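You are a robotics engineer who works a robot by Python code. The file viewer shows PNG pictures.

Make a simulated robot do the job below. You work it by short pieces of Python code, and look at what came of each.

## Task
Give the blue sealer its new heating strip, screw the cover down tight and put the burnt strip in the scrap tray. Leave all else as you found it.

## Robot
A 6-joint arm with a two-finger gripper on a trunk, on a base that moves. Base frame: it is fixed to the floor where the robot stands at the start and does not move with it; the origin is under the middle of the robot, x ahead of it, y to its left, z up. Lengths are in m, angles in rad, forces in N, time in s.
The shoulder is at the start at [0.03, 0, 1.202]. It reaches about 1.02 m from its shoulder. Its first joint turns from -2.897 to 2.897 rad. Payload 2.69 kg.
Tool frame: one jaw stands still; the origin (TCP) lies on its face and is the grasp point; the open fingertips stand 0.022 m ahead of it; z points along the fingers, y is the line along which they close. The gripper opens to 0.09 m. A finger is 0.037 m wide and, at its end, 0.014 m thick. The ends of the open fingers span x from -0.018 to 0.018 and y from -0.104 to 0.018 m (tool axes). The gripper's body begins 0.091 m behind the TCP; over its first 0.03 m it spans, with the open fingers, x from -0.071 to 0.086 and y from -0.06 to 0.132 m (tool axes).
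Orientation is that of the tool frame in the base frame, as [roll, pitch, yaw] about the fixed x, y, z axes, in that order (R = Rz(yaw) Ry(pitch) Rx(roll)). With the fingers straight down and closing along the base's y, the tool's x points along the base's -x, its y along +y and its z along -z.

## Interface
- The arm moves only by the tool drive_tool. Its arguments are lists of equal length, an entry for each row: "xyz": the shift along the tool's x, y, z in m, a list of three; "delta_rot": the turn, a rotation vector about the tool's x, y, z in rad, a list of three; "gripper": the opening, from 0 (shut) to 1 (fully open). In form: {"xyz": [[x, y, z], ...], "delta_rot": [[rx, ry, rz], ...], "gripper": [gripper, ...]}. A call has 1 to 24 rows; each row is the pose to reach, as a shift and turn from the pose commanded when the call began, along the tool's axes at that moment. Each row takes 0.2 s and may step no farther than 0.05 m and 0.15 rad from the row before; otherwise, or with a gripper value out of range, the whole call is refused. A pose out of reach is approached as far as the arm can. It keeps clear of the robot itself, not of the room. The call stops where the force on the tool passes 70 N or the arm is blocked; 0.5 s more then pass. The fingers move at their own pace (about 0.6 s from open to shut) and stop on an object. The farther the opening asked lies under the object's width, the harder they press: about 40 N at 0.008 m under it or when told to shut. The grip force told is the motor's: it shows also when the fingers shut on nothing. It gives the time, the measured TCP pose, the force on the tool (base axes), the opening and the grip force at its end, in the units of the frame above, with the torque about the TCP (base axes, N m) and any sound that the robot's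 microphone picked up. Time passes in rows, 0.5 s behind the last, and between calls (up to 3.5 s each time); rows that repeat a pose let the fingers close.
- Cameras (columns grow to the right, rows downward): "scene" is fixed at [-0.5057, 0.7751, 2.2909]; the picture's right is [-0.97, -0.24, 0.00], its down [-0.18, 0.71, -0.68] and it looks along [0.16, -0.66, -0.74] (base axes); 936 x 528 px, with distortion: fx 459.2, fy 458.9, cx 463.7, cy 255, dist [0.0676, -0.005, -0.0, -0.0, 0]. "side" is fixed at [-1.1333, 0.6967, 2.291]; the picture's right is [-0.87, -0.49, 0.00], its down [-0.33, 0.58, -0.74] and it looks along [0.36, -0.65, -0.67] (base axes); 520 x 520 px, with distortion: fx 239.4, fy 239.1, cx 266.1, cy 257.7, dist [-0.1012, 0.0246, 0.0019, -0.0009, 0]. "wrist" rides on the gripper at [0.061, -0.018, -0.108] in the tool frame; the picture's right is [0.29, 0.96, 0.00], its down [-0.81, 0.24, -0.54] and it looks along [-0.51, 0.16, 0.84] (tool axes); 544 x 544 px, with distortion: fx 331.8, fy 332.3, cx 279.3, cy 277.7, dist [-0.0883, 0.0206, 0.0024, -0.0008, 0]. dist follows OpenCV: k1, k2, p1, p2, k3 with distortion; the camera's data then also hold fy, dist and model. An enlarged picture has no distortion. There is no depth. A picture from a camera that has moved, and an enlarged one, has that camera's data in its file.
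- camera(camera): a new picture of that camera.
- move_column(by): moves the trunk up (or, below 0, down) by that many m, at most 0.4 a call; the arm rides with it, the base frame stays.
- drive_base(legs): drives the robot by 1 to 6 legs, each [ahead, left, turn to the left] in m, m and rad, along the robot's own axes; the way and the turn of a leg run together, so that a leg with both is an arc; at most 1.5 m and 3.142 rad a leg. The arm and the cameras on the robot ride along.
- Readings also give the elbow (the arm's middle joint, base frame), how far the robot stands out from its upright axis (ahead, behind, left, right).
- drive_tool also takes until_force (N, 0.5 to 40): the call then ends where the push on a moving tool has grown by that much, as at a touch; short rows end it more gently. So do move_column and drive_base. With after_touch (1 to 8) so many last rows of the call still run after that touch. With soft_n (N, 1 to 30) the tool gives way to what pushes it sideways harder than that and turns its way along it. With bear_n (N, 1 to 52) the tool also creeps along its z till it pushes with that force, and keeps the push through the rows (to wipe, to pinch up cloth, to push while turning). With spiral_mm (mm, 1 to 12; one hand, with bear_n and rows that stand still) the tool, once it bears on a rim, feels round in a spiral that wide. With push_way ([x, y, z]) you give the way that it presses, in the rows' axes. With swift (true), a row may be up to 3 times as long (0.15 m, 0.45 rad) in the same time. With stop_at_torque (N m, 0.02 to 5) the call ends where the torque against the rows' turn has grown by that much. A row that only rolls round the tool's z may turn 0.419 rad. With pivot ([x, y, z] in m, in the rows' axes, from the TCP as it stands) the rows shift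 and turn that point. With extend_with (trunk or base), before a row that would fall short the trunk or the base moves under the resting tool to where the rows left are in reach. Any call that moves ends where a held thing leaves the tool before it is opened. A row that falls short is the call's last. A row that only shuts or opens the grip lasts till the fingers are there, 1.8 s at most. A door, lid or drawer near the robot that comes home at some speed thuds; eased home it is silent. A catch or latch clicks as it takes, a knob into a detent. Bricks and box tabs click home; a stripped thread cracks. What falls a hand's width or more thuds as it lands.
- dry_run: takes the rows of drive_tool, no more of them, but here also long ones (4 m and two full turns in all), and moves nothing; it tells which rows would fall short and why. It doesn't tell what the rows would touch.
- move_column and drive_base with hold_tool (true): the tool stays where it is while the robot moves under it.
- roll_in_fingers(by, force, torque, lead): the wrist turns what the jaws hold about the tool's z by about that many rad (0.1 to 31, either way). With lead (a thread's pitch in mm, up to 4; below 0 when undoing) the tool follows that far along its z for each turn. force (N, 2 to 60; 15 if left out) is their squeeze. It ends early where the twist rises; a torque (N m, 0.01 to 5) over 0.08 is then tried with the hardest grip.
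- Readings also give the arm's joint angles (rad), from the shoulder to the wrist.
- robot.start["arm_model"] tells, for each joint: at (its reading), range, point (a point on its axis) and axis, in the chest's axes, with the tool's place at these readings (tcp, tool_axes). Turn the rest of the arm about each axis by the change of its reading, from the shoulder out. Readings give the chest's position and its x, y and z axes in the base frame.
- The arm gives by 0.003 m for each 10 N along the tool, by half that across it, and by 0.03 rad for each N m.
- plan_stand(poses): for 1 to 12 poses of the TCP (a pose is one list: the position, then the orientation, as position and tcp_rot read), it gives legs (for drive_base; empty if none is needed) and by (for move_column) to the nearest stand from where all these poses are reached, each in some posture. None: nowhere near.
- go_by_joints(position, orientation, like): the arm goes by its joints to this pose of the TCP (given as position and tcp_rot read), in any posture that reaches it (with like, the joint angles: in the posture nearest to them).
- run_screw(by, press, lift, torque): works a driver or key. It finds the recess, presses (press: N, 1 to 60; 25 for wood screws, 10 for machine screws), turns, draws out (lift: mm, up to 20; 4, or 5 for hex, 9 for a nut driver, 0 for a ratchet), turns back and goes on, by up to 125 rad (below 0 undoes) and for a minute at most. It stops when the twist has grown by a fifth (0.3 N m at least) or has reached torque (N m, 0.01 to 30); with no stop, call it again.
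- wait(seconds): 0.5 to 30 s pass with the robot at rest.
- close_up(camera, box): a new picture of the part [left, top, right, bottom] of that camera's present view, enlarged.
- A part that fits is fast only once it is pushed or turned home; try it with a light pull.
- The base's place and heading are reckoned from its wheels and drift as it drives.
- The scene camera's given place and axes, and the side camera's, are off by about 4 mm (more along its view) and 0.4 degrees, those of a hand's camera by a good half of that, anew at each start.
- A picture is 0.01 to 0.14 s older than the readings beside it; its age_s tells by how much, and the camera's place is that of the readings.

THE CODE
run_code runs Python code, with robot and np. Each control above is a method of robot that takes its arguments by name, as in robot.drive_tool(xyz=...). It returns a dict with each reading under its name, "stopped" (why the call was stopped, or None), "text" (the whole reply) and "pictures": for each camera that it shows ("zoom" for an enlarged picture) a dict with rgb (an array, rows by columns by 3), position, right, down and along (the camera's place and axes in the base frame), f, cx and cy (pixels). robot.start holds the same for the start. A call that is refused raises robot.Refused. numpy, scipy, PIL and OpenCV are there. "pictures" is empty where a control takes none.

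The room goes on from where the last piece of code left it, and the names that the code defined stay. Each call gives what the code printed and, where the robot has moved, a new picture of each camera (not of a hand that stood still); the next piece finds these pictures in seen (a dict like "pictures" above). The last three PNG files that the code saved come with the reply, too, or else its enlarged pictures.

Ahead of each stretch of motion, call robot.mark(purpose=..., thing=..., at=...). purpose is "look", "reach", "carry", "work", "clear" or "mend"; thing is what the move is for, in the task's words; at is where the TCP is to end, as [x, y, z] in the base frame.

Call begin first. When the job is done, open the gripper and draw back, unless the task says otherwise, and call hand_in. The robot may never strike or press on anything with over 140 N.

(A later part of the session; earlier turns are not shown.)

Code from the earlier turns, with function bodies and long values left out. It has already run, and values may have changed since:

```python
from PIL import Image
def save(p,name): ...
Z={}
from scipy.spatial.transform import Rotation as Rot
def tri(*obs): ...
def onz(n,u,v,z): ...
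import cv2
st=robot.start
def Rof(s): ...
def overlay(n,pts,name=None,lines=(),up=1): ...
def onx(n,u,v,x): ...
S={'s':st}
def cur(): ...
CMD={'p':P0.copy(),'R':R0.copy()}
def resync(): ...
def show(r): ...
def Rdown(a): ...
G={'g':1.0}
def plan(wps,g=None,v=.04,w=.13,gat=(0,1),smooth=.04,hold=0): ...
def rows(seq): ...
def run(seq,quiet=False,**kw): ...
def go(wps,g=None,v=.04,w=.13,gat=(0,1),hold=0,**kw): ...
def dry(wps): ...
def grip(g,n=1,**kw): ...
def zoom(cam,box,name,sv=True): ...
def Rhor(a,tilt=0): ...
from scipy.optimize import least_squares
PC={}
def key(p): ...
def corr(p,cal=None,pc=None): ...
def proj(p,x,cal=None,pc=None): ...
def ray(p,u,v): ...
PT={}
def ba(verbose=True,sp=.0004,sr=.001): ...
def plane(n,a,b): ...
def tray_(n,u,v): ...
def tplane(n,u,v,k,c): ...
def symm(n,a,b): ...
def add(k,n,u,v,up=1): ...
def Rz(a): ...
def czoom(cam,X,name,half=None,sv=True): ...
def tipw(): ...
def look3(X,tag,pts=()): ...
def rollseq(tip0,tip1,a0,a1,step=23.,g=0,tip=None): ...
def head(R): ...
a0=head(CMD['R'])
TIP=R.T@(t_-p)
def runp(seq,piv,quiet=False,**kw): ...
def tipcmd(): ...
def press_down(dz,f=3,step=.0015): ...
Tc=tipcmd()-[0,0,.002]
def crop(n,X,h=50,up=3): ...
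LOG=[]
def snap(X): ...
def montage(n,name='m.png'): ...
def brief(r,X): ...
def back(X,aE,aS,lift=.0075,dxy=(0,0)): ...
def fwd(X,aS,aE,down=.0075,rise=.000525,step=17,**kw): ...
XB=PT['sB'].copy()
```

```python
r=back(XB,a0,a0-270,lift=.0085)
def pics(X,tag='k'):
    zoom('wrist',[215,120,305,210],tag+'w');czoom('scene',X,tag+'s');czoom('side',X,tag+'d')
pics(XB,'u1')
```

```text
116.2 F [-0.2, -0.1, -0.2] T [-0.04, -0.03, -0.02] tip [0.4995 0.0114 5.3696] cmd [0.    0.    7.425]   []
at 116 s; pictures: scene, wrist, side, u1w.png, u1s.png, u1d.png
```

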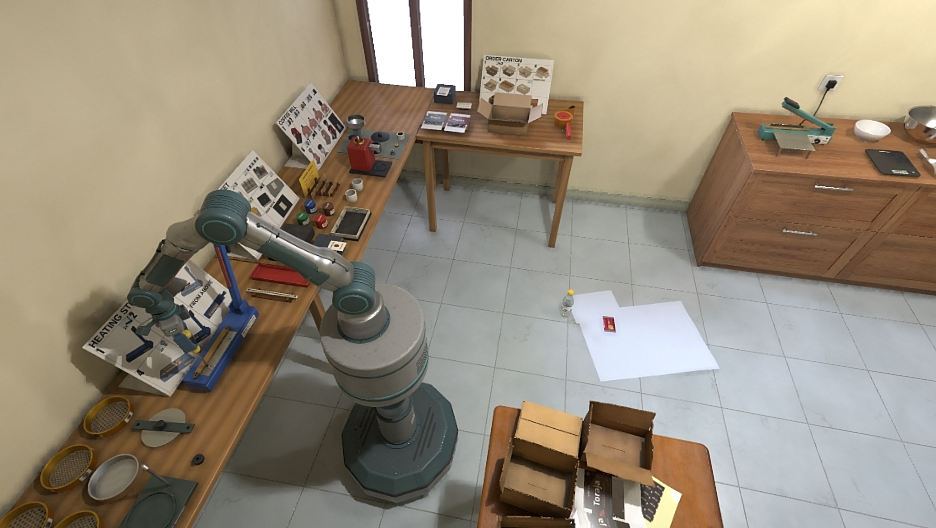

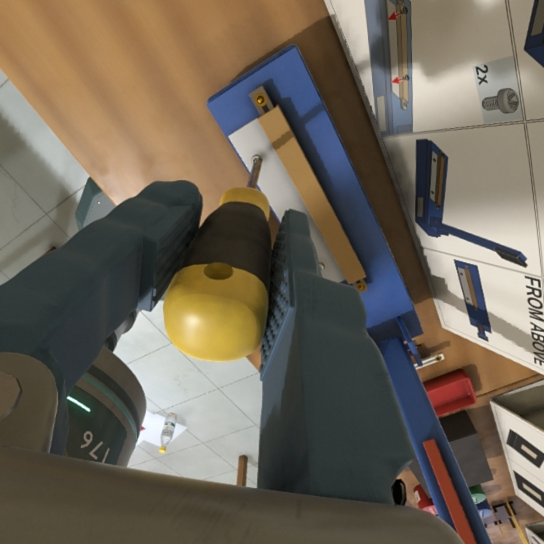

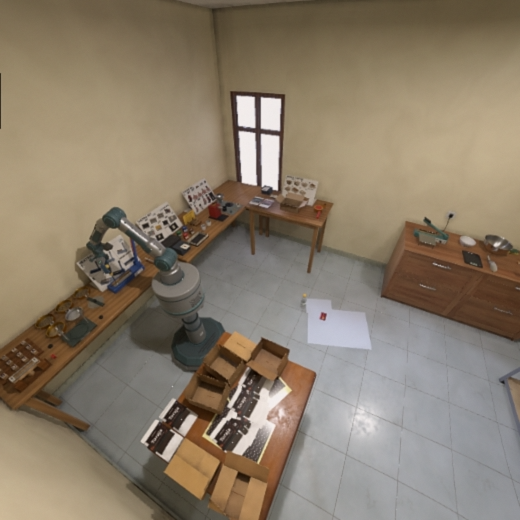

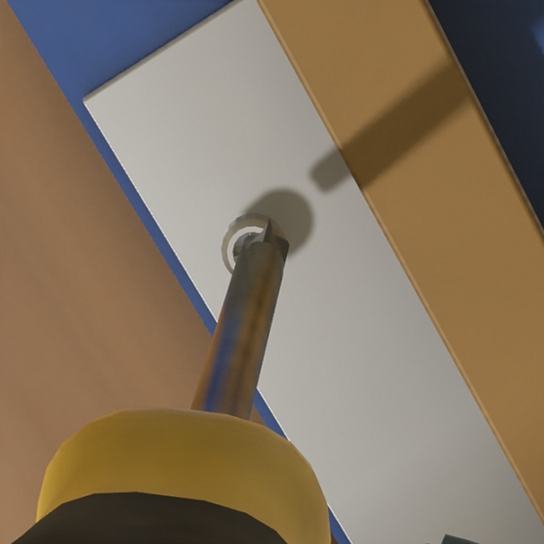

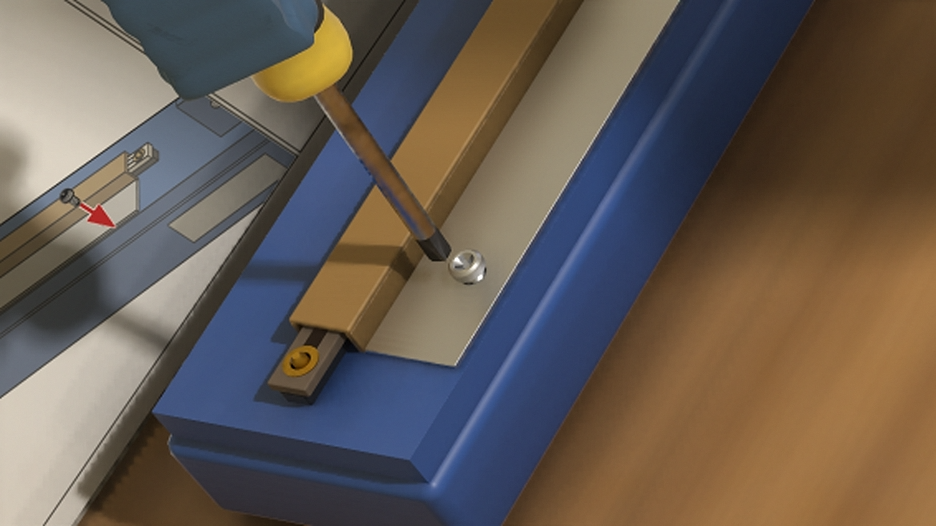

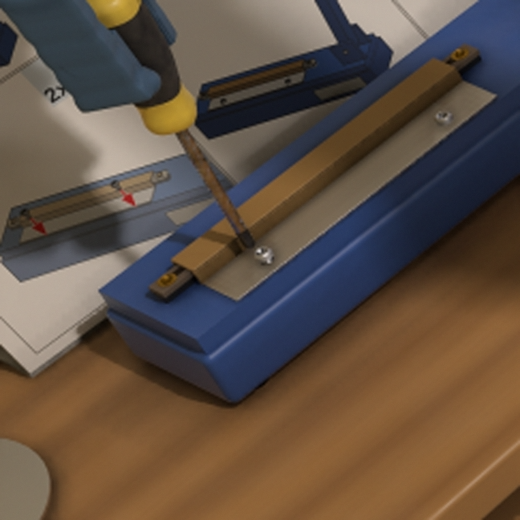

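```python
from scipy.ndimage import map_coordinates
def grads(n):
    im=cv2.GaussianBlur(np.log(Z[n]['rgb'].astype(np.float32)+25),(0,0),1.2)
    return cv2.Sobel(im,cv2.CV_32F,1,0),cv2.Sobel(im,cv2.CV_32F,0,1)
def projs(n,X):
    p=Z[n];o,A=corr(p);q=(np.array(X)-o)@A;return np.stack([p['cx']+p['f']*q[...,0]/q[...,2],p['cy']+p['f']*q[...,1]/q[...,2]],-1)
def edge_score(n,g,X,nrm,cap=.35):
    uv=projs(n,X);s=0
    for c in range(3):
        s=s+(map_coordinates(g[0][...,c],[uv[...,1],uv[...,0]],order=1)*nrm[0]+map_coordinates(g[1][...,c],[uv[...,1],uv[...,0]],order=1)*nrm[1])**2
    return np.tanh(np.sqrt(s)/cap)
def shaft_plane(n,tipp,up,rng=.006,rad=.0025):
    o,A=corr(n);side=np.cross(tipp-o,up);side/=np.linalg.norm(side);g=grads(n)
    a,b=proj(n,tipp),proj(n,tipp+.05*up);t=(b-a)/np.linalg.norm(b-a);nrm=np.array([-t[1],t[0]])
    L=np.linspace(.007,.07,50);e0=np.arange(-rng,rng,.0001);sl=np.arange(-.06,.0601,.005)
    off=e0[:,None,None]+sl[None,:,None]*L[None,None,:]
    X=tipp+L[None,None,:,None]*up+off[...,None]*side
    s1=edge_score(n,g,X+rad*side,nrm,1.).mean(-1);s2=edge_score(n,g,X-rad*side,nrm,1.).mean(-1);sc=np.sqrt(s1*s2)
    i,j=np.unravel_index(sc.argmax(),sc.shape);return side,e0[i],sl[j],sc.max()
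def eyelet(n,X,rad=.00435,rng=.004):
    g=grads(n);th=np.linspace(0,2*np.pi,48,endpoint=False);ring=np.c_[np.cos(th),np.sin(th),0*th]
    uv=projs(n,X+rad*ring);tg=np.roll(uv,-1,0)-np.roll(uv,1,0);tg/=np.linalg.norm(tg,axis=1)[:,None];nrm=np.array([-tg[:,1],tg[:,0]])
    e=np.arange(-rng,rng,.0001);D=np.stack(list(np.meshgrid(e,e,indexing='ij'))+[np.zeros((len(e),len(e)))],-1)
    sc=edge_score(n,g,X+D[:,:,None,:]+rad*ring,nrm,1.).mean(-1);i,j=np.unravel_index(sc.argmax(),sc.shape);return D[i,j],sc.max()
for rad in (.004,.0042,.0044,.0046,.0048): print(rad,eyelet('t2b',PT['pB'],rad),eyelet('t1a',PT['pA'],rad))
```

```text
0.004 (array([ 0.0006, -0.0009,  0.    ]), np.float64(0.5176528927713863)) (array([0.0005, 0.001 , 0.    ]), np.float64(0.5175016262647406))
0.0042 (array([ 0.0019, -0.0004,  0.    ]), np.float64(0.49565701789392996)) (array([0.0015, 0.0008, 0.    ]), np.float64(0.4883284624987077))
0.0044 (array([ 0.0022, -0.0001,  0.    ]), np.float64(0.48008388149342557)) (array([0.0001, 0.0004, 0.    ]), np.float64(0.49119748290696874))
0.0046 (array([0.0001, 0.0001, 0.    ]), np.float64(0.702431002398713)) (array([-0.0001, -0.    ,  0.    ]), np.float64(0.7626016802227541))
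0.0048 (array([0.0001, 0.0002, 0.    ]), np.float64(0.8033809764987098)) (array([-0., -0.,  0.]), np.float64(0.8515894982172344))
at 116 s; pictures: none, as the robot has not moved
```

```python
def register(eye):
    czoom('wrist',PT[eye],'ke',sv=False);k=key(Z['ke']);PC.pop(k,None)
    d,s=eyelet('ke',PT[eye],.00475)
    if s>.62: PC[k]=np.r_[-d,0,0,0]
    return -d,s
def measure(X,eye,vis=True):
    reg,s=register(eye);zoom('wrist',[215,120,305,210],'kw',sv=False);czoom('scene',X,'ks',sv=False);czoom('side',X,'kd',sv=False)
    p,R=cur();t=tipw();up=p+R@np.array([0,-.016,-.01])-t;up/=np.linalg.norm(up)
    res=[shaft_plane(n,t,up) for n in ('kw','ks','kd')]
    w=np.array([1.5,1,.35])*np.array([r[3]>.35 for r in res])
    A=np.array([r[0][:2] for r in res]);b=np.array([r[1] for r in res]);d=np.linalg.lstsq(A*w[:,None],b*w,rcond=None)[0]
    t2=t+np.r_[d,0]
    print('  reg',(reg[:2]*1000).round(1),round(s,2),'scores',[round(r[3],2) for r in res],'res',((A@d-b)*1000).round(1),'tip-screw',((t2-X)*1000).round(1),'TIP',(R.T@(t2-reg-p)*1000).round(1))
    if vis: LOG.append(np.vstack([crop('ks',X+np.array([0,0,.004]),33,4),crop('kw',X+np.array([0,0,.004]),66,2)]))
    return t2,R.T@(t2-reg-p)
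t2,TT=measure(XB,'pB')
for n in ('kw','ks','kd'): overlay(n,[t2,XB+[0,0,.002]])
def rise(n,u,v,X):
    o,d=ray(n,u,v);s=least_squares(lambda h:proj(n,X+[0,0,h[0]])-(u,v),[0.]);return s.x[0],s.fun
print(rise('t1sc',468,266,XB),rise('u1s',464.5,261,XB))
```

```text
reg [ 1.9 -0.5] 0.78 scores [np.float64(0.55), np.float64(0.71), np.float64(0.73)] res [ 0.  -0.1  0.6] tip-screw [2.2 2.2 5.4] TIP [ -1.5 -17.5 162.7]
(np.float64(-1.4670260646106986e-05), array([-0.7317,  0.5742])) (np.float64(0.002703811794154125), array([-0.994,  0.78 ]))
at 116 s; pictures: kw_o.png, ks_o.png, kd_o.png
```

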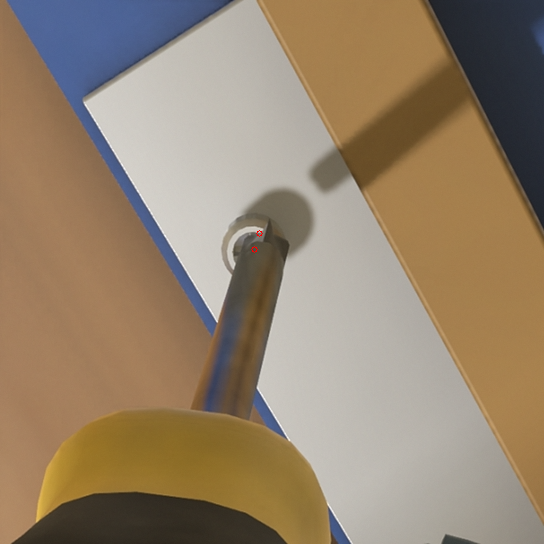

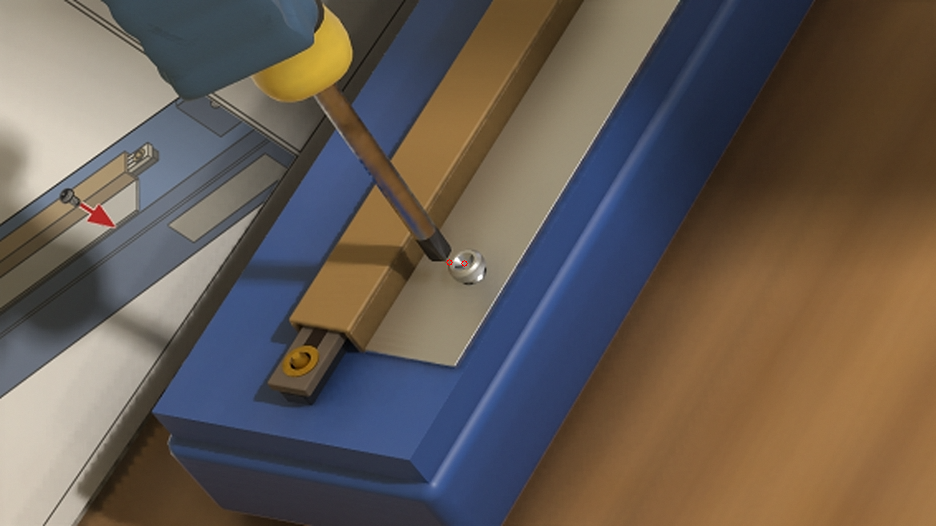

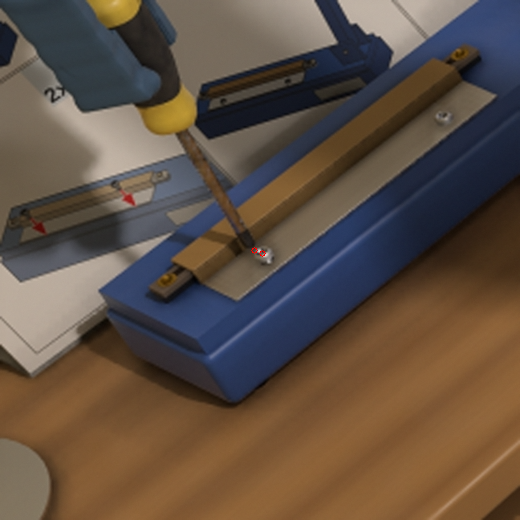

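```python
p,R=cur();t=tipw();up=p+R@np.array([0,-.016,-.01])-t;up/=np.linalg.norm(up)
for rad in (.0027,.0029,.003,.0031,.0033): print(rad,[np.round(shaft_plane(n,t,up,rad=rad)[1:],4) for n in ('kw','ks','kd')])
shaft_plane.__defaults__=(.007,.003)
t2,TT=measure(XB,'pB')
overlay('kw',[t2,XB+[0,0,.0027]])
```

```text
0.0027 [array([-0.0001, -0.015 ,  0.6046]), array([-0.0032,  0.05  ,  0.7562]), array([-0.0031,  0.05  ,  0.7572])]
0.0029 [array([-0.0008, -0.    ,  0.6804]), array([-0.0033,  0.05  ,  0.7987]), array([-0.0029,  0.045 ,  0.7616])]
0.003 [array([-0.001 ,  0.01  ,  0.8025]), array([-0.0033,  0.05  ,  0.8025]), array([-0.0029,  0.045 ,  0.7542])]
0.0031 [array([-0.001 ,  0.01  ,  0.8497]), array([-0.0032,  0.045 ,  0.7985]), array([-0.0029,  0.045 ,  0.7408])]
0.0033 [array([-0.001 ,  0.01  ,  0.7878]), array([-0.0031,  0.045 ,  0.7303]), array([-0.0028,  0.045 ,  0.6975])]
  reg [ 1.9 -0.5] 0.78 scores [np.float64(0.8), np.float64(0.8), np.float64(0.75)] res [ 0.  -0.   0.1] tip-screw [3.7 2.1 5.4] TIP [ -0.5 -16.3 162.7]
at 116 s; pictures: kw_o.png
```

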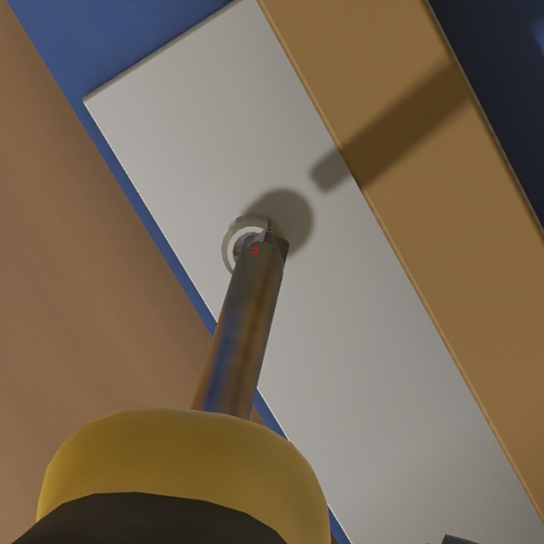

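```python
def tray_(n,u,v):
    p_=Z[n];o,A=corr(p_,pc={});d=A@np.array([(u-p_['cx'])/p_['f'],(v-p_['cy'])/p_['f'],1]);p,R=p_['tcp'];return R.T@(o-p),R.T@d
for n,a,b in [('t1wr',(247,315),(210,481)),('t2wr',(291,297),(249,466)),('t3wr',(251,302),(209,476)),('t4wr',(253,280),(209,456)),('t5wr',(283,290),(236,474)),('u1w',(264,247),(222,414))]:
    print(n,tplane(n,*a,2,.153),tplane(n,*b,2,.08), Z[n]['tcp'][1].T@(Z[n]['position']-Z[n]['tcp'][0]))
```

```text
t1wr [-0.0048 -0.0178  0.153 ] [-0.0016 -0.0175  0.08  ] [ 0.0603 -0.019  -0.1091]
t2wr [-0.0029 -0.0153  0.153 ] [-0.0003 -0.0156  0.08  ] [ 0.0612 -0.0177 -0.1093]
t3wr [-0.0022 -0.0169  0.153 ] [-0.0005 -0.017   0.08  ] [ 0.0611 -0.0189 -0.1111]
t4wr [-0.0015 -0.0175  0.153 ] [ 0.0002 -0.0178  0.08  ] [ 0.0614 -0.0199 -0.1088]
t5wr [-0.0005 -0.0131  0.153 ] [-0.     -0.0136  0.08  ] [ 0.0605 -0.0161 -0.1091]
u1w [-0.0008 -0.0165  0.153 ] [-0.0008 -0.017   0.08  ] [ 0.0597 -0.0198 -0.11  ]
at 116 s; pictures: none, as the robot has not moved
```

```python
U={}
for n,p_ in Z.items():
    if p_['cam']=='wrist': U.setdefault(key(p_),(n,p_))
C0=np.mean([p_['tcp'][1].T@(p_['position']-p_['tcp'][0]) for n,p_ in U.values()],0)
A0=Rot.from_matrix([p_['tcp'][1].T@np.c_[p_['right'],p_['down'],p_['along']] for n,p_ in U.values()]).mean().as_matrix()
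print(C0,A0)
def camtcp(p_):
    R=Rot.from_matrix(np.c_[p_['right'],p_['down'],p_['along']]@A0.T).as_matrix();return p_['position']-R@C0,R
for k,(n,p_) in U.items():
    p,R=camtcp(p_)
    print(n.ljust(5),'read-cmd',((p_['tcp'][0]-p_['cmd'][0])*1000).round(1),'cam-cmd',((p-p_['cmd'][0])*1000).round(1),'rot read-cmd',(Rot.from_matrix(p_['tcp'][1]@p_['cmd'][1].T).as_rotvec()*1000).round(1),'cam-cmd',(Rot.from_matrix(R@p_['cmd'][1].T).as_rotvec()*1000).round(1))
```

```text
[ 0.0606 -0.0179 -0.1093] [[ 0.2879 -0.8083 -0.5135]
 [ 0.9577  0.2429  0.1546]
 [-0.0002 -0.5363  0.844 ]]
w1    read-cmd [0. 0. 0.] cam-cmd [-1.3 -0.3 -1.6] rot read-cmd [0. 0. 0.] cam-cmd [ 2.2  0.6 -1. ]
v1    read-cmd [-0.6  2.1 -1.5] cam-cmd [-2.5  1.9 -1.1] rot read-cmd [ 0.6  1.  -0.6] cam-cmd [-1.6  2.   1.3]
v2    read-cmd [-0.1  0.7 -0.4] cam-cmd [-1.6  1.6  0.5] rot read-cmd [-1.3  2.5  2.1] cam-cmd [-0.6  2.8  1. ]
v3    read-cmd [0. 0. 0.] cam-cmd [-1.4  0.1  1.4] rot read-cmd [0. 0. 0.] cam-cmd [-0.1 -0.1  1.5]
v4    read-cmd [-2.4 -0.1  1. ] cam-cmd [-2.8 -0.4  0.9] rot read-cmd [-0.4 -4.7  0.1] cam-cmd [ 0.1 -6.9 -0.9]
v5    read-cmd [-0.6 -0.6  0.3] cam-cmd [-2.5  1.  -0.1] rot read-cmd [ 2.  -1.7 -3.9] cam-cmd [ 1.8  0.3 -2. ]
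v6    read-cmd [ 0.5 -0.4  1. ] cam-cmd [-2.2 -0.3  0.4] rot read-cmd [ 1.7 -6.7  3.1] cam-cmd [ 2.6 -7.2  0.3]
v7    read-cmd [-1.6 -1.   1.4] cam-cmd [ 0.1 -1.3  2.1] rot read-cmd [ 3.5 -0.4  5.6] cam-cmd [ 3.4 -0.4  5.6]
v8    read-cmd [-1.2 -2.8  0.9] cam-cmd [-1.2 -1.9  2.2] rot read-cmd [ 0.2 -7.5  3.7] cam-cmd [ 0.1 -6.3  4.2]
v9    read-cmd [-1.3 -0.5  0.7] cam-cmd [-1.  -1.9  0.5] rot read-cmd [ 0.3 -4.   4.7] cam-cmd [ 0.4 -5.2  4.7]
t1wr  read-cmd [-0.1 -1.8  0.6] cam-cmd [ 0.6 -2.3  0.6] rot read-cmd [ 0.8 -4.  -0.5] cam-cmd [ 3.6 -3.9  1.1]
t2wr  read-cmd [0. 0. 0.] cam-cmd [ 0.2 -0.5  0.2] rot read-cmd [0. 0. 0.] cam-cmd [ 0.2  1.4 -0.2]
t3wr  read-cmd [-0.5 -0.4 -1.4] cam-cmd [-0.8  0.9  0.2] rot read-cmd [-1.9  5.3  1.2] cam-cmd [-0.   3.9  0.2]
t4wr  read-cmd [ 0.5  0.  -1.4] cam-cmd [-0.4  2.  -1.9] rot read-cmd [-1.2  6.   3.2] cam-cmd [-0.5  5.   2.9]
t5wr  read-cmd [-1.   1.7  0.9] cam-cmd [-2.3  0.5  0.7] rot read-cmd [ 1.2 -2.5 -2. ] cam-cmd [ 1.3 -2.6 -2.2]
kw    read-cmd [-0.4  0.4 -2. ] cam-cmd [-2.5  1.  -1.2] rot read-cmd [-2.3 -5.5  1.2] cam-cmd [-2.2 -4.2  1.8]
at 116 s; pictures: none, as the robot has not moved
```

```python
C0=np.array([.061,-.018,-.1085])
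def fixpic(p_):
    if p_['cam']!='wrist' or p_.get('fixed'): return p_
    p,R=camtcp(p_);p=(p+p_['tcp'][0])/2;R=Rot.from_matrix([R,p_['tcp'][1]]).mean().as_matrix()
    p_['key']=tuple(np.r_[p_['tcp'][0],p_['tcp'][1][0]].round(5));p_['tcp']=(p,R);A=R@A0
    p_['position']=p+R@C0;p_['right'],p_['down'],p_['along']=A[:,0],A[:,1],A[:,2];p_['fixed']=True;return p_
for n in Z: fixpic(Z[n])
def key(p): return p.get('key')
PC.clear()
_zoom0=zoom
def zoom(cam,box,name,sv=True): return fixpic(_zoom0(cam,box,name,sv))
add('c2','t3wr',69,99);add('c2','t4wr',60,102);add('c2','u1w',83,100);add('c2','t5wr',152,459)
d,s=eyelet('ke',PT['pB'],.00475);Z['u1e']=Z['ke'];add('pB','u1e',*proj('ke',PT['pB']+d))
ba(sp=.0005,sr=.0008)
XB=PT['sB'].copy();XA=PT['sA'].copy()
for n,a,b in [('t1wr',(247,315),(210,481)),('t2wr',(291,297),(249,466)),('t3wr',(251,302),(209,476)),('t4wr',(253,280),(209,456)),('t5wr',(283,290),(236,474)),('u1w',(264,247),(222,414))]:
    print(n,tplane(n,*a,2,.153),tplane(n,*b,2,.08))
shaft_plane.__defaults__=(.007,.00305)
t2,TT=measure(XB,'pB');print(tipcmd()-XB,CMD['p']+CMD['R']@TT-t2)
```

```text
sA [0.5395 0.0804 0.8643] sd [0.0003 0.0003 0.0006] res [1.5, 0.5, 1.4, 1.4, 1.2, 1.1, 1.0, 1.1, 0.2]
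sB [0.532  0.2003 0.8646] sd [0.0003 0.0002 0.0005] res [1.1, 1.7, 1.3, 0.9, 0.5, 1.3, 1.2, 1.0]
c1 [0.5302 0.0524 0.8605] sd [0.0003 0.0004 0.0006] res [0.3, 1.0, 0.1, 0.5, 1.0, 0.5, 0.8, 0.9]
hAf [0.5587 0.054  0.8708] sd [0.0003 0.0004 0.0006] res [0.5, 0.9, 1.4, 1.2, 0.4, 0.1]
hAb [0.5772 0.0552 0.871 ] sd [0.0003 0.0004 0.0006] res [1.1, 1.1, 2.7, 0.7, 0.7]
hBf [0.5478 0.229  0.8706] sd [0.0003 0.0003 0.0005] res [1.1, 2.6, 2.4, 1.1, 1.6]
hBb [0.5663 0.2301 0.8709] sd [0.0003 0.0003 0.0005] res [0.6, 1.5, 2.4, 1.0, 1.1]
tip [0.4629 0.21   0.8056] sd [0.0008 0.0005 0.0014] res [0.5, 0.1, 0.5, 0.8]
gh [0.503  0.3827 0.8145] sd [0.0005 0.0004 0.0005] res [0.5, 0.3, 0.9, 0.6, 1.0]
eN [ 0.4335 -0.1706  0.8209] sd [0.0008 0.0007 0.0011] res [0.7, 0.9]
hinge [ 0.547  -0.0442  0.8866] sd [0.0005 0.0006 0.0007] res [1.2, 0.3, 1.2, 0.7]
pA [0.5686 0.0443 0.8692] sd [0.0003 0.0004 0.0006] res [1.5, 0.6, 0.3, 1.1, 0.3]
knob [0.4134 0.4583 0.8147] sd [0.0005 0.0006 0.0008] res [0.3, 0.6, 0.5, 0.7]
gp [0.5092 0.5261 0.8182] sd [0.0005 0.0008 0.0008] res [1.1, 0.1, 0.9]
hole [0.4422 0.3986 0.833 ] sd [0.0004 0.0006 0.0008] res [1.1, 2.2, 0.5]
c2 [0.5194 0.2271 0.8603] sd [0.0002 0.0002 0.0005] res [1.4, 0.4, 1.6, 1.8, 0.4, 0.7, 0.4, 0.3, 0.2, 0.5]
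top [0.5154 0.2552 0.8583] sd [0.0003 0.0003 0.0005] res [0.4, 0.7, 0.6, 0.7]
l1 [0.5251 0.0447 0.8386] sd [0.0003 0.0004 0.0006] res [0.5, 0.8, 1.1, 0.7, 1.5]
l2 [ 0.5305 -0.0446  0.8384] sd [0.0005 0.0006 0.0006] res [0.6, 1.4, 1.1, 0.5]
pB [0.5564 0.2398 0.8688] sd [0.0003 0.0003 0.0005] res [0.7, 0.7, 0.5, 1.4, 0.2]
ptA [0.5687 0.0442 0.872 ] sd [0.0003 0.0004 0.0006] res [0.2, 0.2, 0.7]
ptB [0.5565 0.2399 0.872 ] sd [0.0003 0.0003 0.0005] res [0.3, 0.3]
{'scene': array([ 0.0008, -0.0016,  0.0006,  0.0072, -0.0034,  0.0005]), 'side': array([ 0.0003,  0.0008,  0.0006, -0.0042,  0.0019, -0.0034]), 'wrist': array([ 0.0023,  0.0006, -0.0041, -0.0024, -0.    ,  0.0031])} sd wrist [0.0004 0.0006 0.0007 0.0015 0.0009 0.0011] cost 41.205923679509965
[ 0.2381 -0.4095  1.0211] [-0.      0.0001  0.0001  0.0001 -0.0001  0.0001]
[0.3472 0.3543 0.8294] [-0.0001  0.0001  0.0001  0.0002  0.      0.0001]
[0.4319 0.3437 0.8946] [ 0.0003  0.0001  0.0001  0.     -0.      0.    ]
[0.4394 0.2121 0.9685] [-0.0003 -0.0005  0.0001 -0.0001  0.0001 -0.0002]
[0.5225 0.2135 1.0345] [-0.0006  0.0002 -0.001  -0.0001  0.0002  0.0001]
[0.5232 0.1882 1.0271] [ 0.0002  0.0006  0.0001  0.0002 -0.0001 -0.    ]
[0.5314 0.1995 1.0327] [-0.0002  0.0001  0.0003 -0.     -0.     -0.0001]
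[0.5455 0.1916 1.0334] [ 0.0001 -0.0007  0.     -0.0003 -0.      0.    ]
[0.5456 0.1924 1.0333] [ 0.0002  0.0001 -0.      0.     -0.0001 -0.    ]
[0.5465 0.192  1.0263] [ 0.0003 -0.0002 -0.     -0.0001 -0.0001 -0.    ]
t1wr [-0.0038 -0.0174  0.153 ] [-0.0004 -0.0167  0.08  ]
t2wr [-0.0027 -0.0156  0.153 ] [ 0.0001 -0.0157  0.08  ]
t3wr [-0.0025 -0.0156  0.153 ] [-0.0002 -0.0156  0.08  ]
t4wr [-0.0022 -0.0154  0.153 ] [-0.0002 -0.0156  0.08  ]
t5wr [ 0.     -0.0148  0.153 ] [ 0.0007 -0.0152  0.08  ]
u1w [ 0.001  -0.0142  0.153 ] [ 0.0011 -0.0147  0.08  ]
  reg [0.2 0.1] 0.79 scores [np.float64(0.83), np.float64(0.8), np.float64(0.75)] res [ 0.  -0.   0.2] tip-screw [3.6 1.9 5.8] TIP [ -0.1 -15.  162.8]
[ 0.0003 -0.0001  0.0079] [-0.0007 -0.0001  0.002 ]
at 116 s; pictures: 168_zoom.png, 170_zoom.png, 172_zoom.png
```

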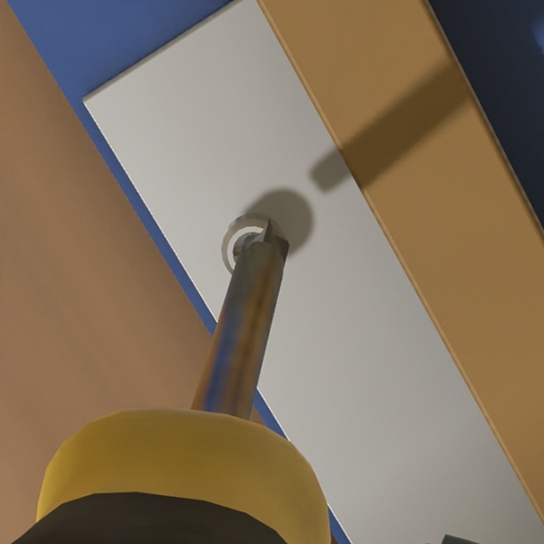

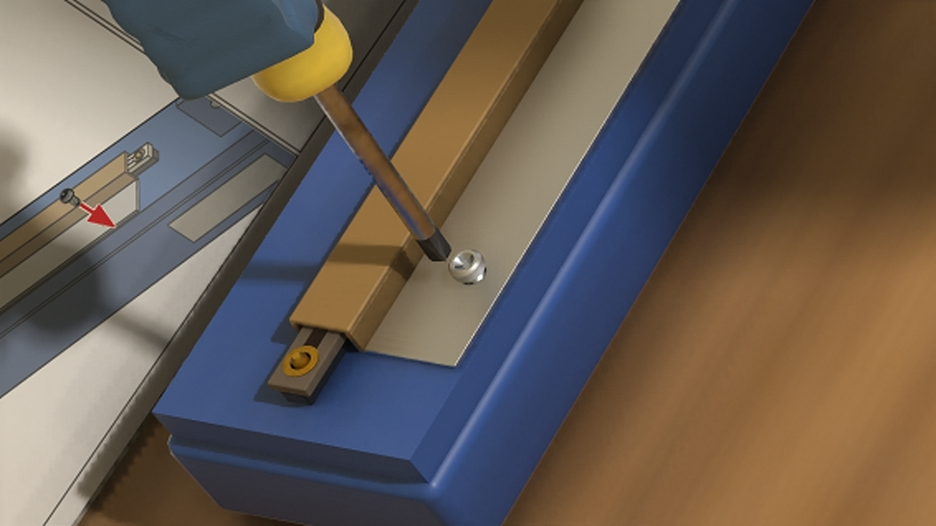

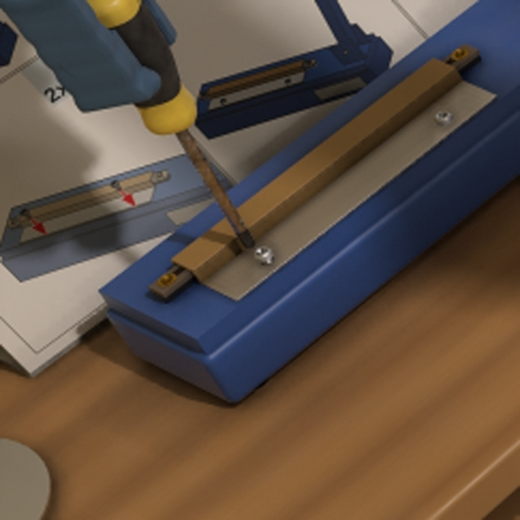

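```python
def measure(X,eye,vis=True):
    reg,s=register(eye);zoom('wrist',[215,120,305,210],'kw',sv=False);czoom('scene',X,'ks',sv=False);czoom('side',X,'kd',sv=False)
    p,R=Z['kw']['tcp'];p=p+reg;t=p+R@TIP;up=p+R@np.array([0.001,-.016,-.01])-t;up/=np.linalg.norm(up)
    res=[shaft_plane(n,t,up) for n in ('kw','ks','kd')]
    w=np.array([1.5,1,.35])*np.array([r[3]>.5 for r in res])
    A=np.array([r[0][:2] for r in res]);b=np.array([r[1] for r in res]);d=np.linalg.lstsq(np.r_[A*w[:,None],.1*np.eye(2)],np.r_[b*w,0,0],rcond=None)[0]
    t2=t+np.r_[d,0]
    print('   sc',np.round([s]+[r[3] for r in res],2),'res',((A@d-b)*1000).round(1),'tip-screw',((t2-X)*1000).round(1),'TIP',(R.T@(t2-p)*1000).round(1))
    if vis: LOG.append(np.vstack([crop('ks',X+np.array([0,0,.005]),33,4),crop('kw',X+np.array([0,0,.005]),66,2)]))
    return t2,R.T@(t2-p)
def brief(r,X): print(r['clock'],'F',r.get('mean force',r['ft_force']),'T',r['torque'],'tip',((tipw()-X)*1000).round(1),'cmd',((tipcmd()-X)*1000).round(1),(r['stopped'] or '')[:50],{k:r[k] for k in r if k not in st and 'joints allow' not in k and 'stopped' not in k and 'mean' not in k} or '')
def shift(d,n=2,**kw):
    p0=CMD['p'].copy();return run([(p0+np.array(d)*(i+1)/n,CMD['R'],G['g']) for i in range(n)],quiet=True,**kw)
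t2,TT=measure(XB,'pB');TIP[:2]=TT[:2]
r=shift(np.r_[(XB-t2)[:2],-.001]);brief(r,XB)
t2,TT=measure(XB,'pB');montage(2)
```

```text
sc [0.79 0.82 0.8  0.75] res [0.  0.  0.2] tip-screw [3.6 2.  6.6] TIP [  0.7 -14.  162.8]
117.2 F [-1.0, 0.4, -0.4] T [0.01, 0.0, 0.0] tip [1.7 0.4 5.4] cmd [ 0.6 -0.3  6.9]  
   sc [0.78 0.79 0.77 0.76] res [ 0.  -0.1  0.5] tip-screw [-0.5  0.6  5.7] TIP [  0.7 -14.  162.7]
at 117 s; pictures: scene, wrist, side, m.png
```

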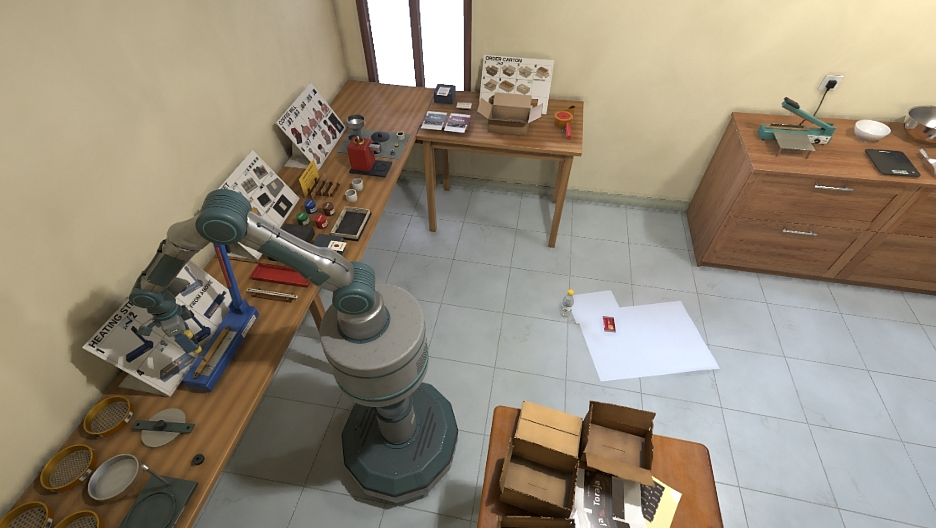

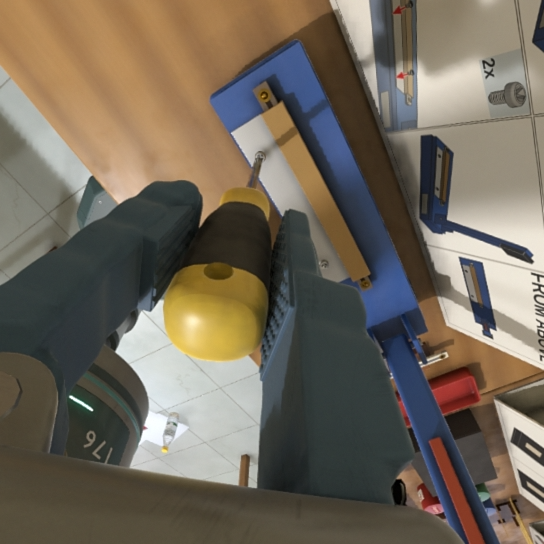

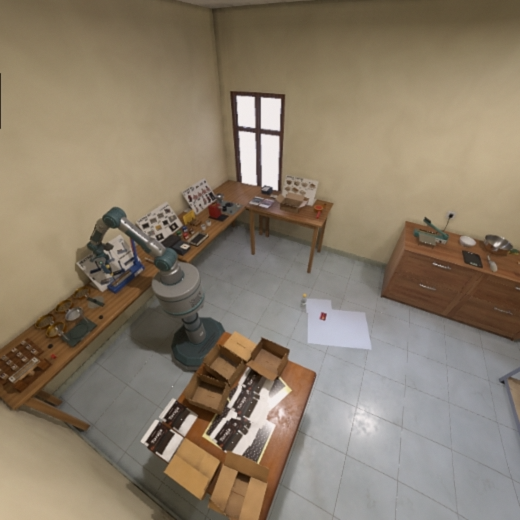

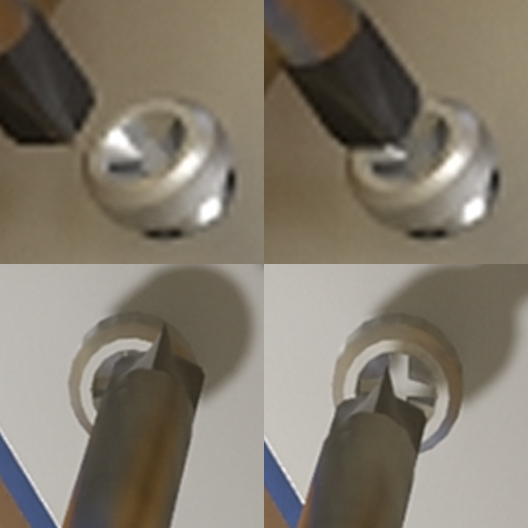

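```python
def Fz(r): return r.get('mean force',r['ft_force'])[2]+.8
def seat(X,t2,zc):
    d=(X-t2)[:2];T0=tipcmd();dz=X[2]+zc-T0[2];p0=CMD['p'].copy()
    seq=[(p0+np.r_[d,dz*s],CMD['R'],0) for s in ((.1,.3,.6,.85,1,1,1) if np.linalg.norm(d)>.0008 else (.3,.6,.85,1,1,1))]
    r=run(seq,quiet=True);brief(r,X);return r
def stroke(X,aS,aE,rise,step=15,lead=.001,**kw):
    T0=tipcmd();seq=rollseq(T0,T0+[0,0,rise],aS,aE,step=step);sg=np.sign(aE-aS)
    seq=[(p+R[:,0]*sg*lead*(1 if i<len(seq)-1 else .4),R,g) for i,(p,R,g) in enumerate(seq)]
    r=run(seq,swift=True,quiet=True,**kw);brief(r,X);return r
def back(X,aE,aS,zc,aim):
    T0=tipcmd();T1=np.r_[T0[:2],X[2]+zc]
    r=run([((T0+T1)/2-CMD['R']@TIP,CMD['R'],0),(T1-CMD['R']@TIP,CMD['R'],0)]+rollseq(T1,np.r_[aim,T1[2]],aE,aS,step=22),swift=True,quiet=True);brief(r,X);return r
hB=.0025;aE=a0;aS=a0-270
r=seat(XB,t2,hB-.0026);t2,TT=measure(XB,'pB');aim=tipcmd()[:2]
if 2<Fz(r)<9:
    r=stroke(XB,aS,aE,.000525);hB+=.000525;t2,TT=measure(XB,'pB');TIP[:2]=TT[:2]
    r=back(XB,aE,aS,hB+.0045,aim);t2,TT=measure(XB,'pB');TIP[:2]=TT[:2]
montage(3)
```

```text
118.5 F [-0.7, 0.12, 3.53] T [0.11, 0.09, 0.02] tip [0.7 0.1 0.2] cmd [ 1.1 -0.9 -0.1]  
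   sc [0.78 0.83 0.77 0.73] res [ 0.  -0.   0.3] tip-screw [-0.  -0.2  0.9] TIP [  0.4 -13.9 162.7]
122.8 F [-2.2, 0.0, 4.2] T [0.16, 0.24, 0.06] tip [1.6 0.1 1.9] cmd [ 1.4 -1.1  0.4]  
   sc [0.82 0.82 0.78 0.73] res [0. 0. 0.] tip-screw [-0.9  0.4  1.4] TIP [ -0.2 -13.6 162.8]
126.6 F [-0.3, 0.4, -0.8] T [-0.02, 0.01, 0.01] tip [ 1.2 -0.1  5.8] cmd [ 1.1 -0.9  7.5]  
   sc [0.79 0.8  0.76 0.76] res [ 0.  -0.   0.3] tip-screw [ 0.1 -0.7  5.9] TIP [  0.2 -13.7 162.7]
at 127 s; pictures: scene, wrist, side, m.png
```

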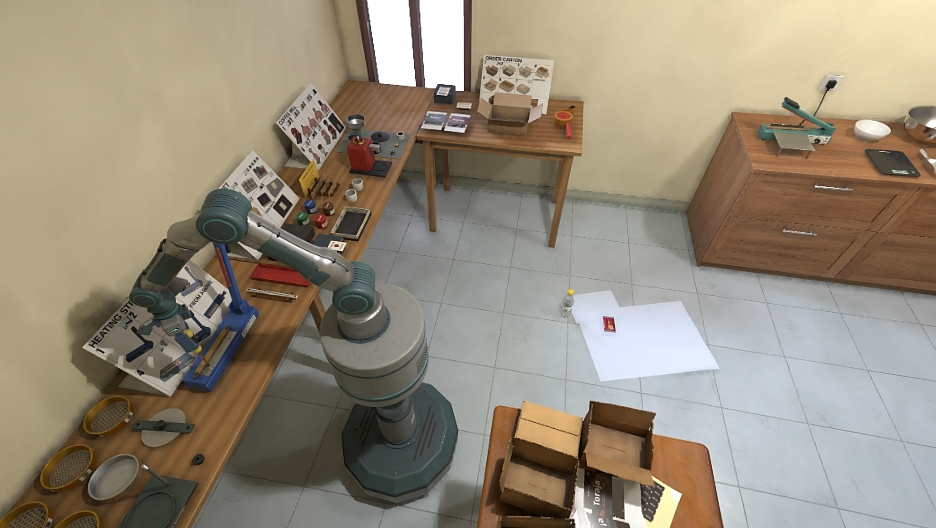

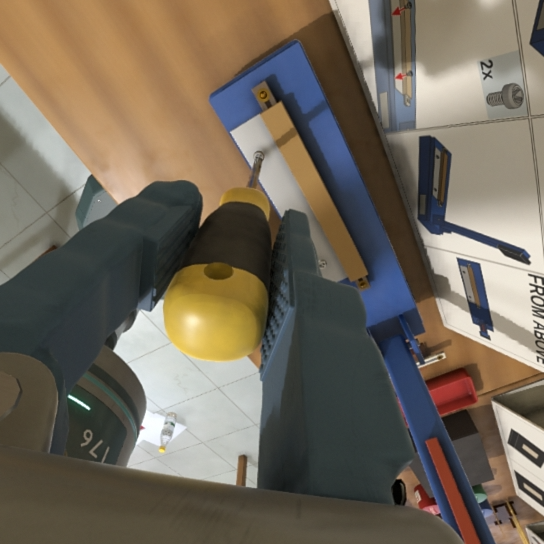

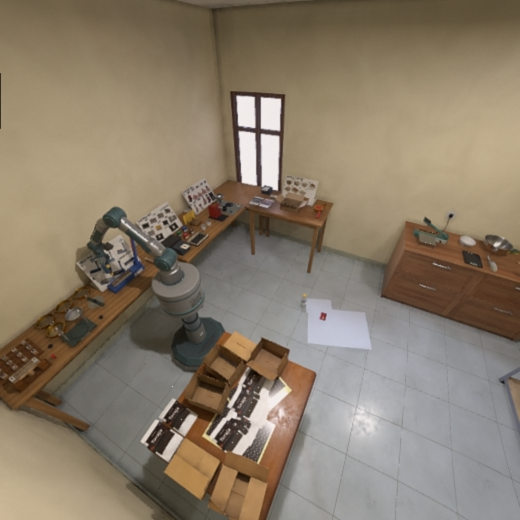

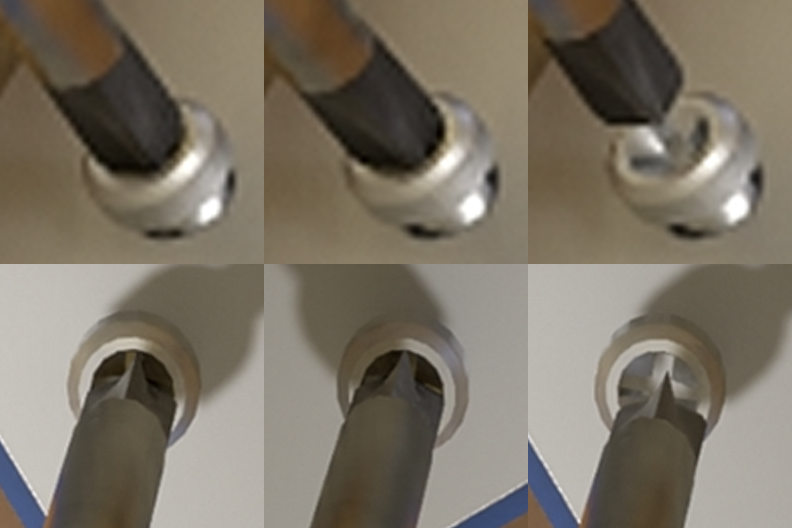

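```python
def stroke(X,aS,aE,rise,step=15,lead=.001,dxy=(0,0),**kw):
    T0=tipcmd();seq=rollseq(T0,T0+[dxy[0],dxy[1],rise],aS,aE,step=step);sg=np.sign(aE-aS)
    seq=[(p+R[:,0]*sg*lead*(1 if i<len(seq)-1 else .4),R,g) for i,(p,R,g) in enumerate(seq)]
    r=run(seq,swift=True,quiet=True,**kw);brief(r,X);return r
def cycle(X,eye,h,t2,rise=.000525,dxy=(-.0012,.0005),over=.0026,hov=.0045):
    r=seat(X,t2,h-over);t2,TT=measure(X,eye,vis=False);aim=tipcmd()[:2]
    if not 1.2<Fz(r)<9: return h,t2,False
    r=stroke(X,aS,aE,rise,dxy=dxy);h+=rise;t2,TT=measure(X,eye);TIP[:2]=TT[:2]
    if r['stopped'] or not 1<Fz(r)<10: return h,t2,False
    r=back(X,aE,aS,h+hov,aim);t2,TT=measure(X,eye);TIP[:2]=TT[:2]
    return h,t2,not r['stopped']
for i in range(3):
    hB,t2,ok=cycle(XB,'pB',hB,t2);print('h',hB)
    if not ok: break
montage(6)
```

```text
127.8 F [-0.69, -0.51, 6.28] T [-0.08, 0.18, 0.02] tip [ 1.3 -0.6  1.1] cmd [1.2 0.2 0.4]  
   sc [0.79 0.83 0.77 0.72] res [ 0.  -0.   0.1] tip-screw [-0.   0.1  0.8] TIP [  0.3 -13.8 162.7]
132.1 F [-2.0, 0.1, 3.9] T [0.1, 0.26, 0.01] tip [-0.5  0.9  0.4] cmd [0.3 0.4 1. ]  
   sc [0.81 0.81 0.78 0.72] res [-0. -0. -0.] tip-screw [-0.2  0.2  1. ] TIP [  1.5 -13.3 162.7]
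135.7 F [-0.1, 0.4, -1.2] T [-0.07, -0.03, 0.02] tip [ 1.3 -0.4  5.5] cmd [1.2 0.2 8. ]  
   sc [0.8  0.8  0.77 0.77] res [ 0.  -0.   0.3] tip-screw [ 0.  -0.   6.1] TIP [  1.3 -13.4 162.7]
h 0.0035499999999999998
137.0 F [-0.2, -0.42, 2.35] T [-0.06, 0.06, 0.0] tip [-0.   0.1  1.5] cmd [0.9 0.1 1. ]  
   sc [0.79 0.82 0.76 0.7 ] res [ 0.  -0.   0.3] tip-screw [0.3 0.4 1.5] TIP [  1.7 -13.5 162.7]
141.3 F [-0.4, 0.0, 1.3] T [-0.06, -0.04, -0.01] tip [ 0.7 -0.8  1.5] cmd [0.  0.3 1.5]  
   sc [0.82 0.82 0.79 0.72] res [-0. -0.  0.] tip-screw [-0.2  0.4  1.6] TIP [  1.5 -13.5 162.7]
145.1 F [0.7, 0.3, -0.3] T [0.02, 0.0, -0.03] tip [0.9 0.6 8.1] cmd [0.9 0.1 8.6]  
   sc [0.79 0.79 0.76 0.77] res [ 0.  -0.   0.2] tip-screw [-0.3  0.1  7.6] TIP [  1.3 -13.5 162.7]
h 0.004075
146.3 F [-0.86, -0.24, 3.31] T [-0.03, 0.16, -0.02] tip [ 1.3 -0.4  0.6] cmd [ 1.1 -0.2  1.5]  
   sc [0.79 0.82 0.77 0.71] res [ 0.  -0.   0.2] tip-screw [-0.1  0.6  1. ] TIP [  1.7 -13.5 162.7]
150.8 F [-0.6, 0.5, 3.2] T [0.08, -0.03, 0.03] tip [1.  0.4 0.3] cmd [0.2 0.  2. ]  
   sc [0.81 0.83 0.79 0.73] res [-0.  -0.1  0.2] tip-screw [ 0.8 -0.2  0.4] TIP [  2.7 -13.4 162.7]
154.5 F [-0.1, 0.8, -1.1] T [-0.05, -0.03, 0.01] tip [ 1.2 -0.1  6.9] cmd [ 1.1 -0.2  9.1]  
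   sc [0.79 0.79 0.77 0.77] res [ 0.  -0.1  0.5] tip-screw [-0.1 -0.7  7.2] TIP [  2.  -13.3 162.8]
h 0.0046
at 155 s; pictures: scene, wrist, side, m.png
```

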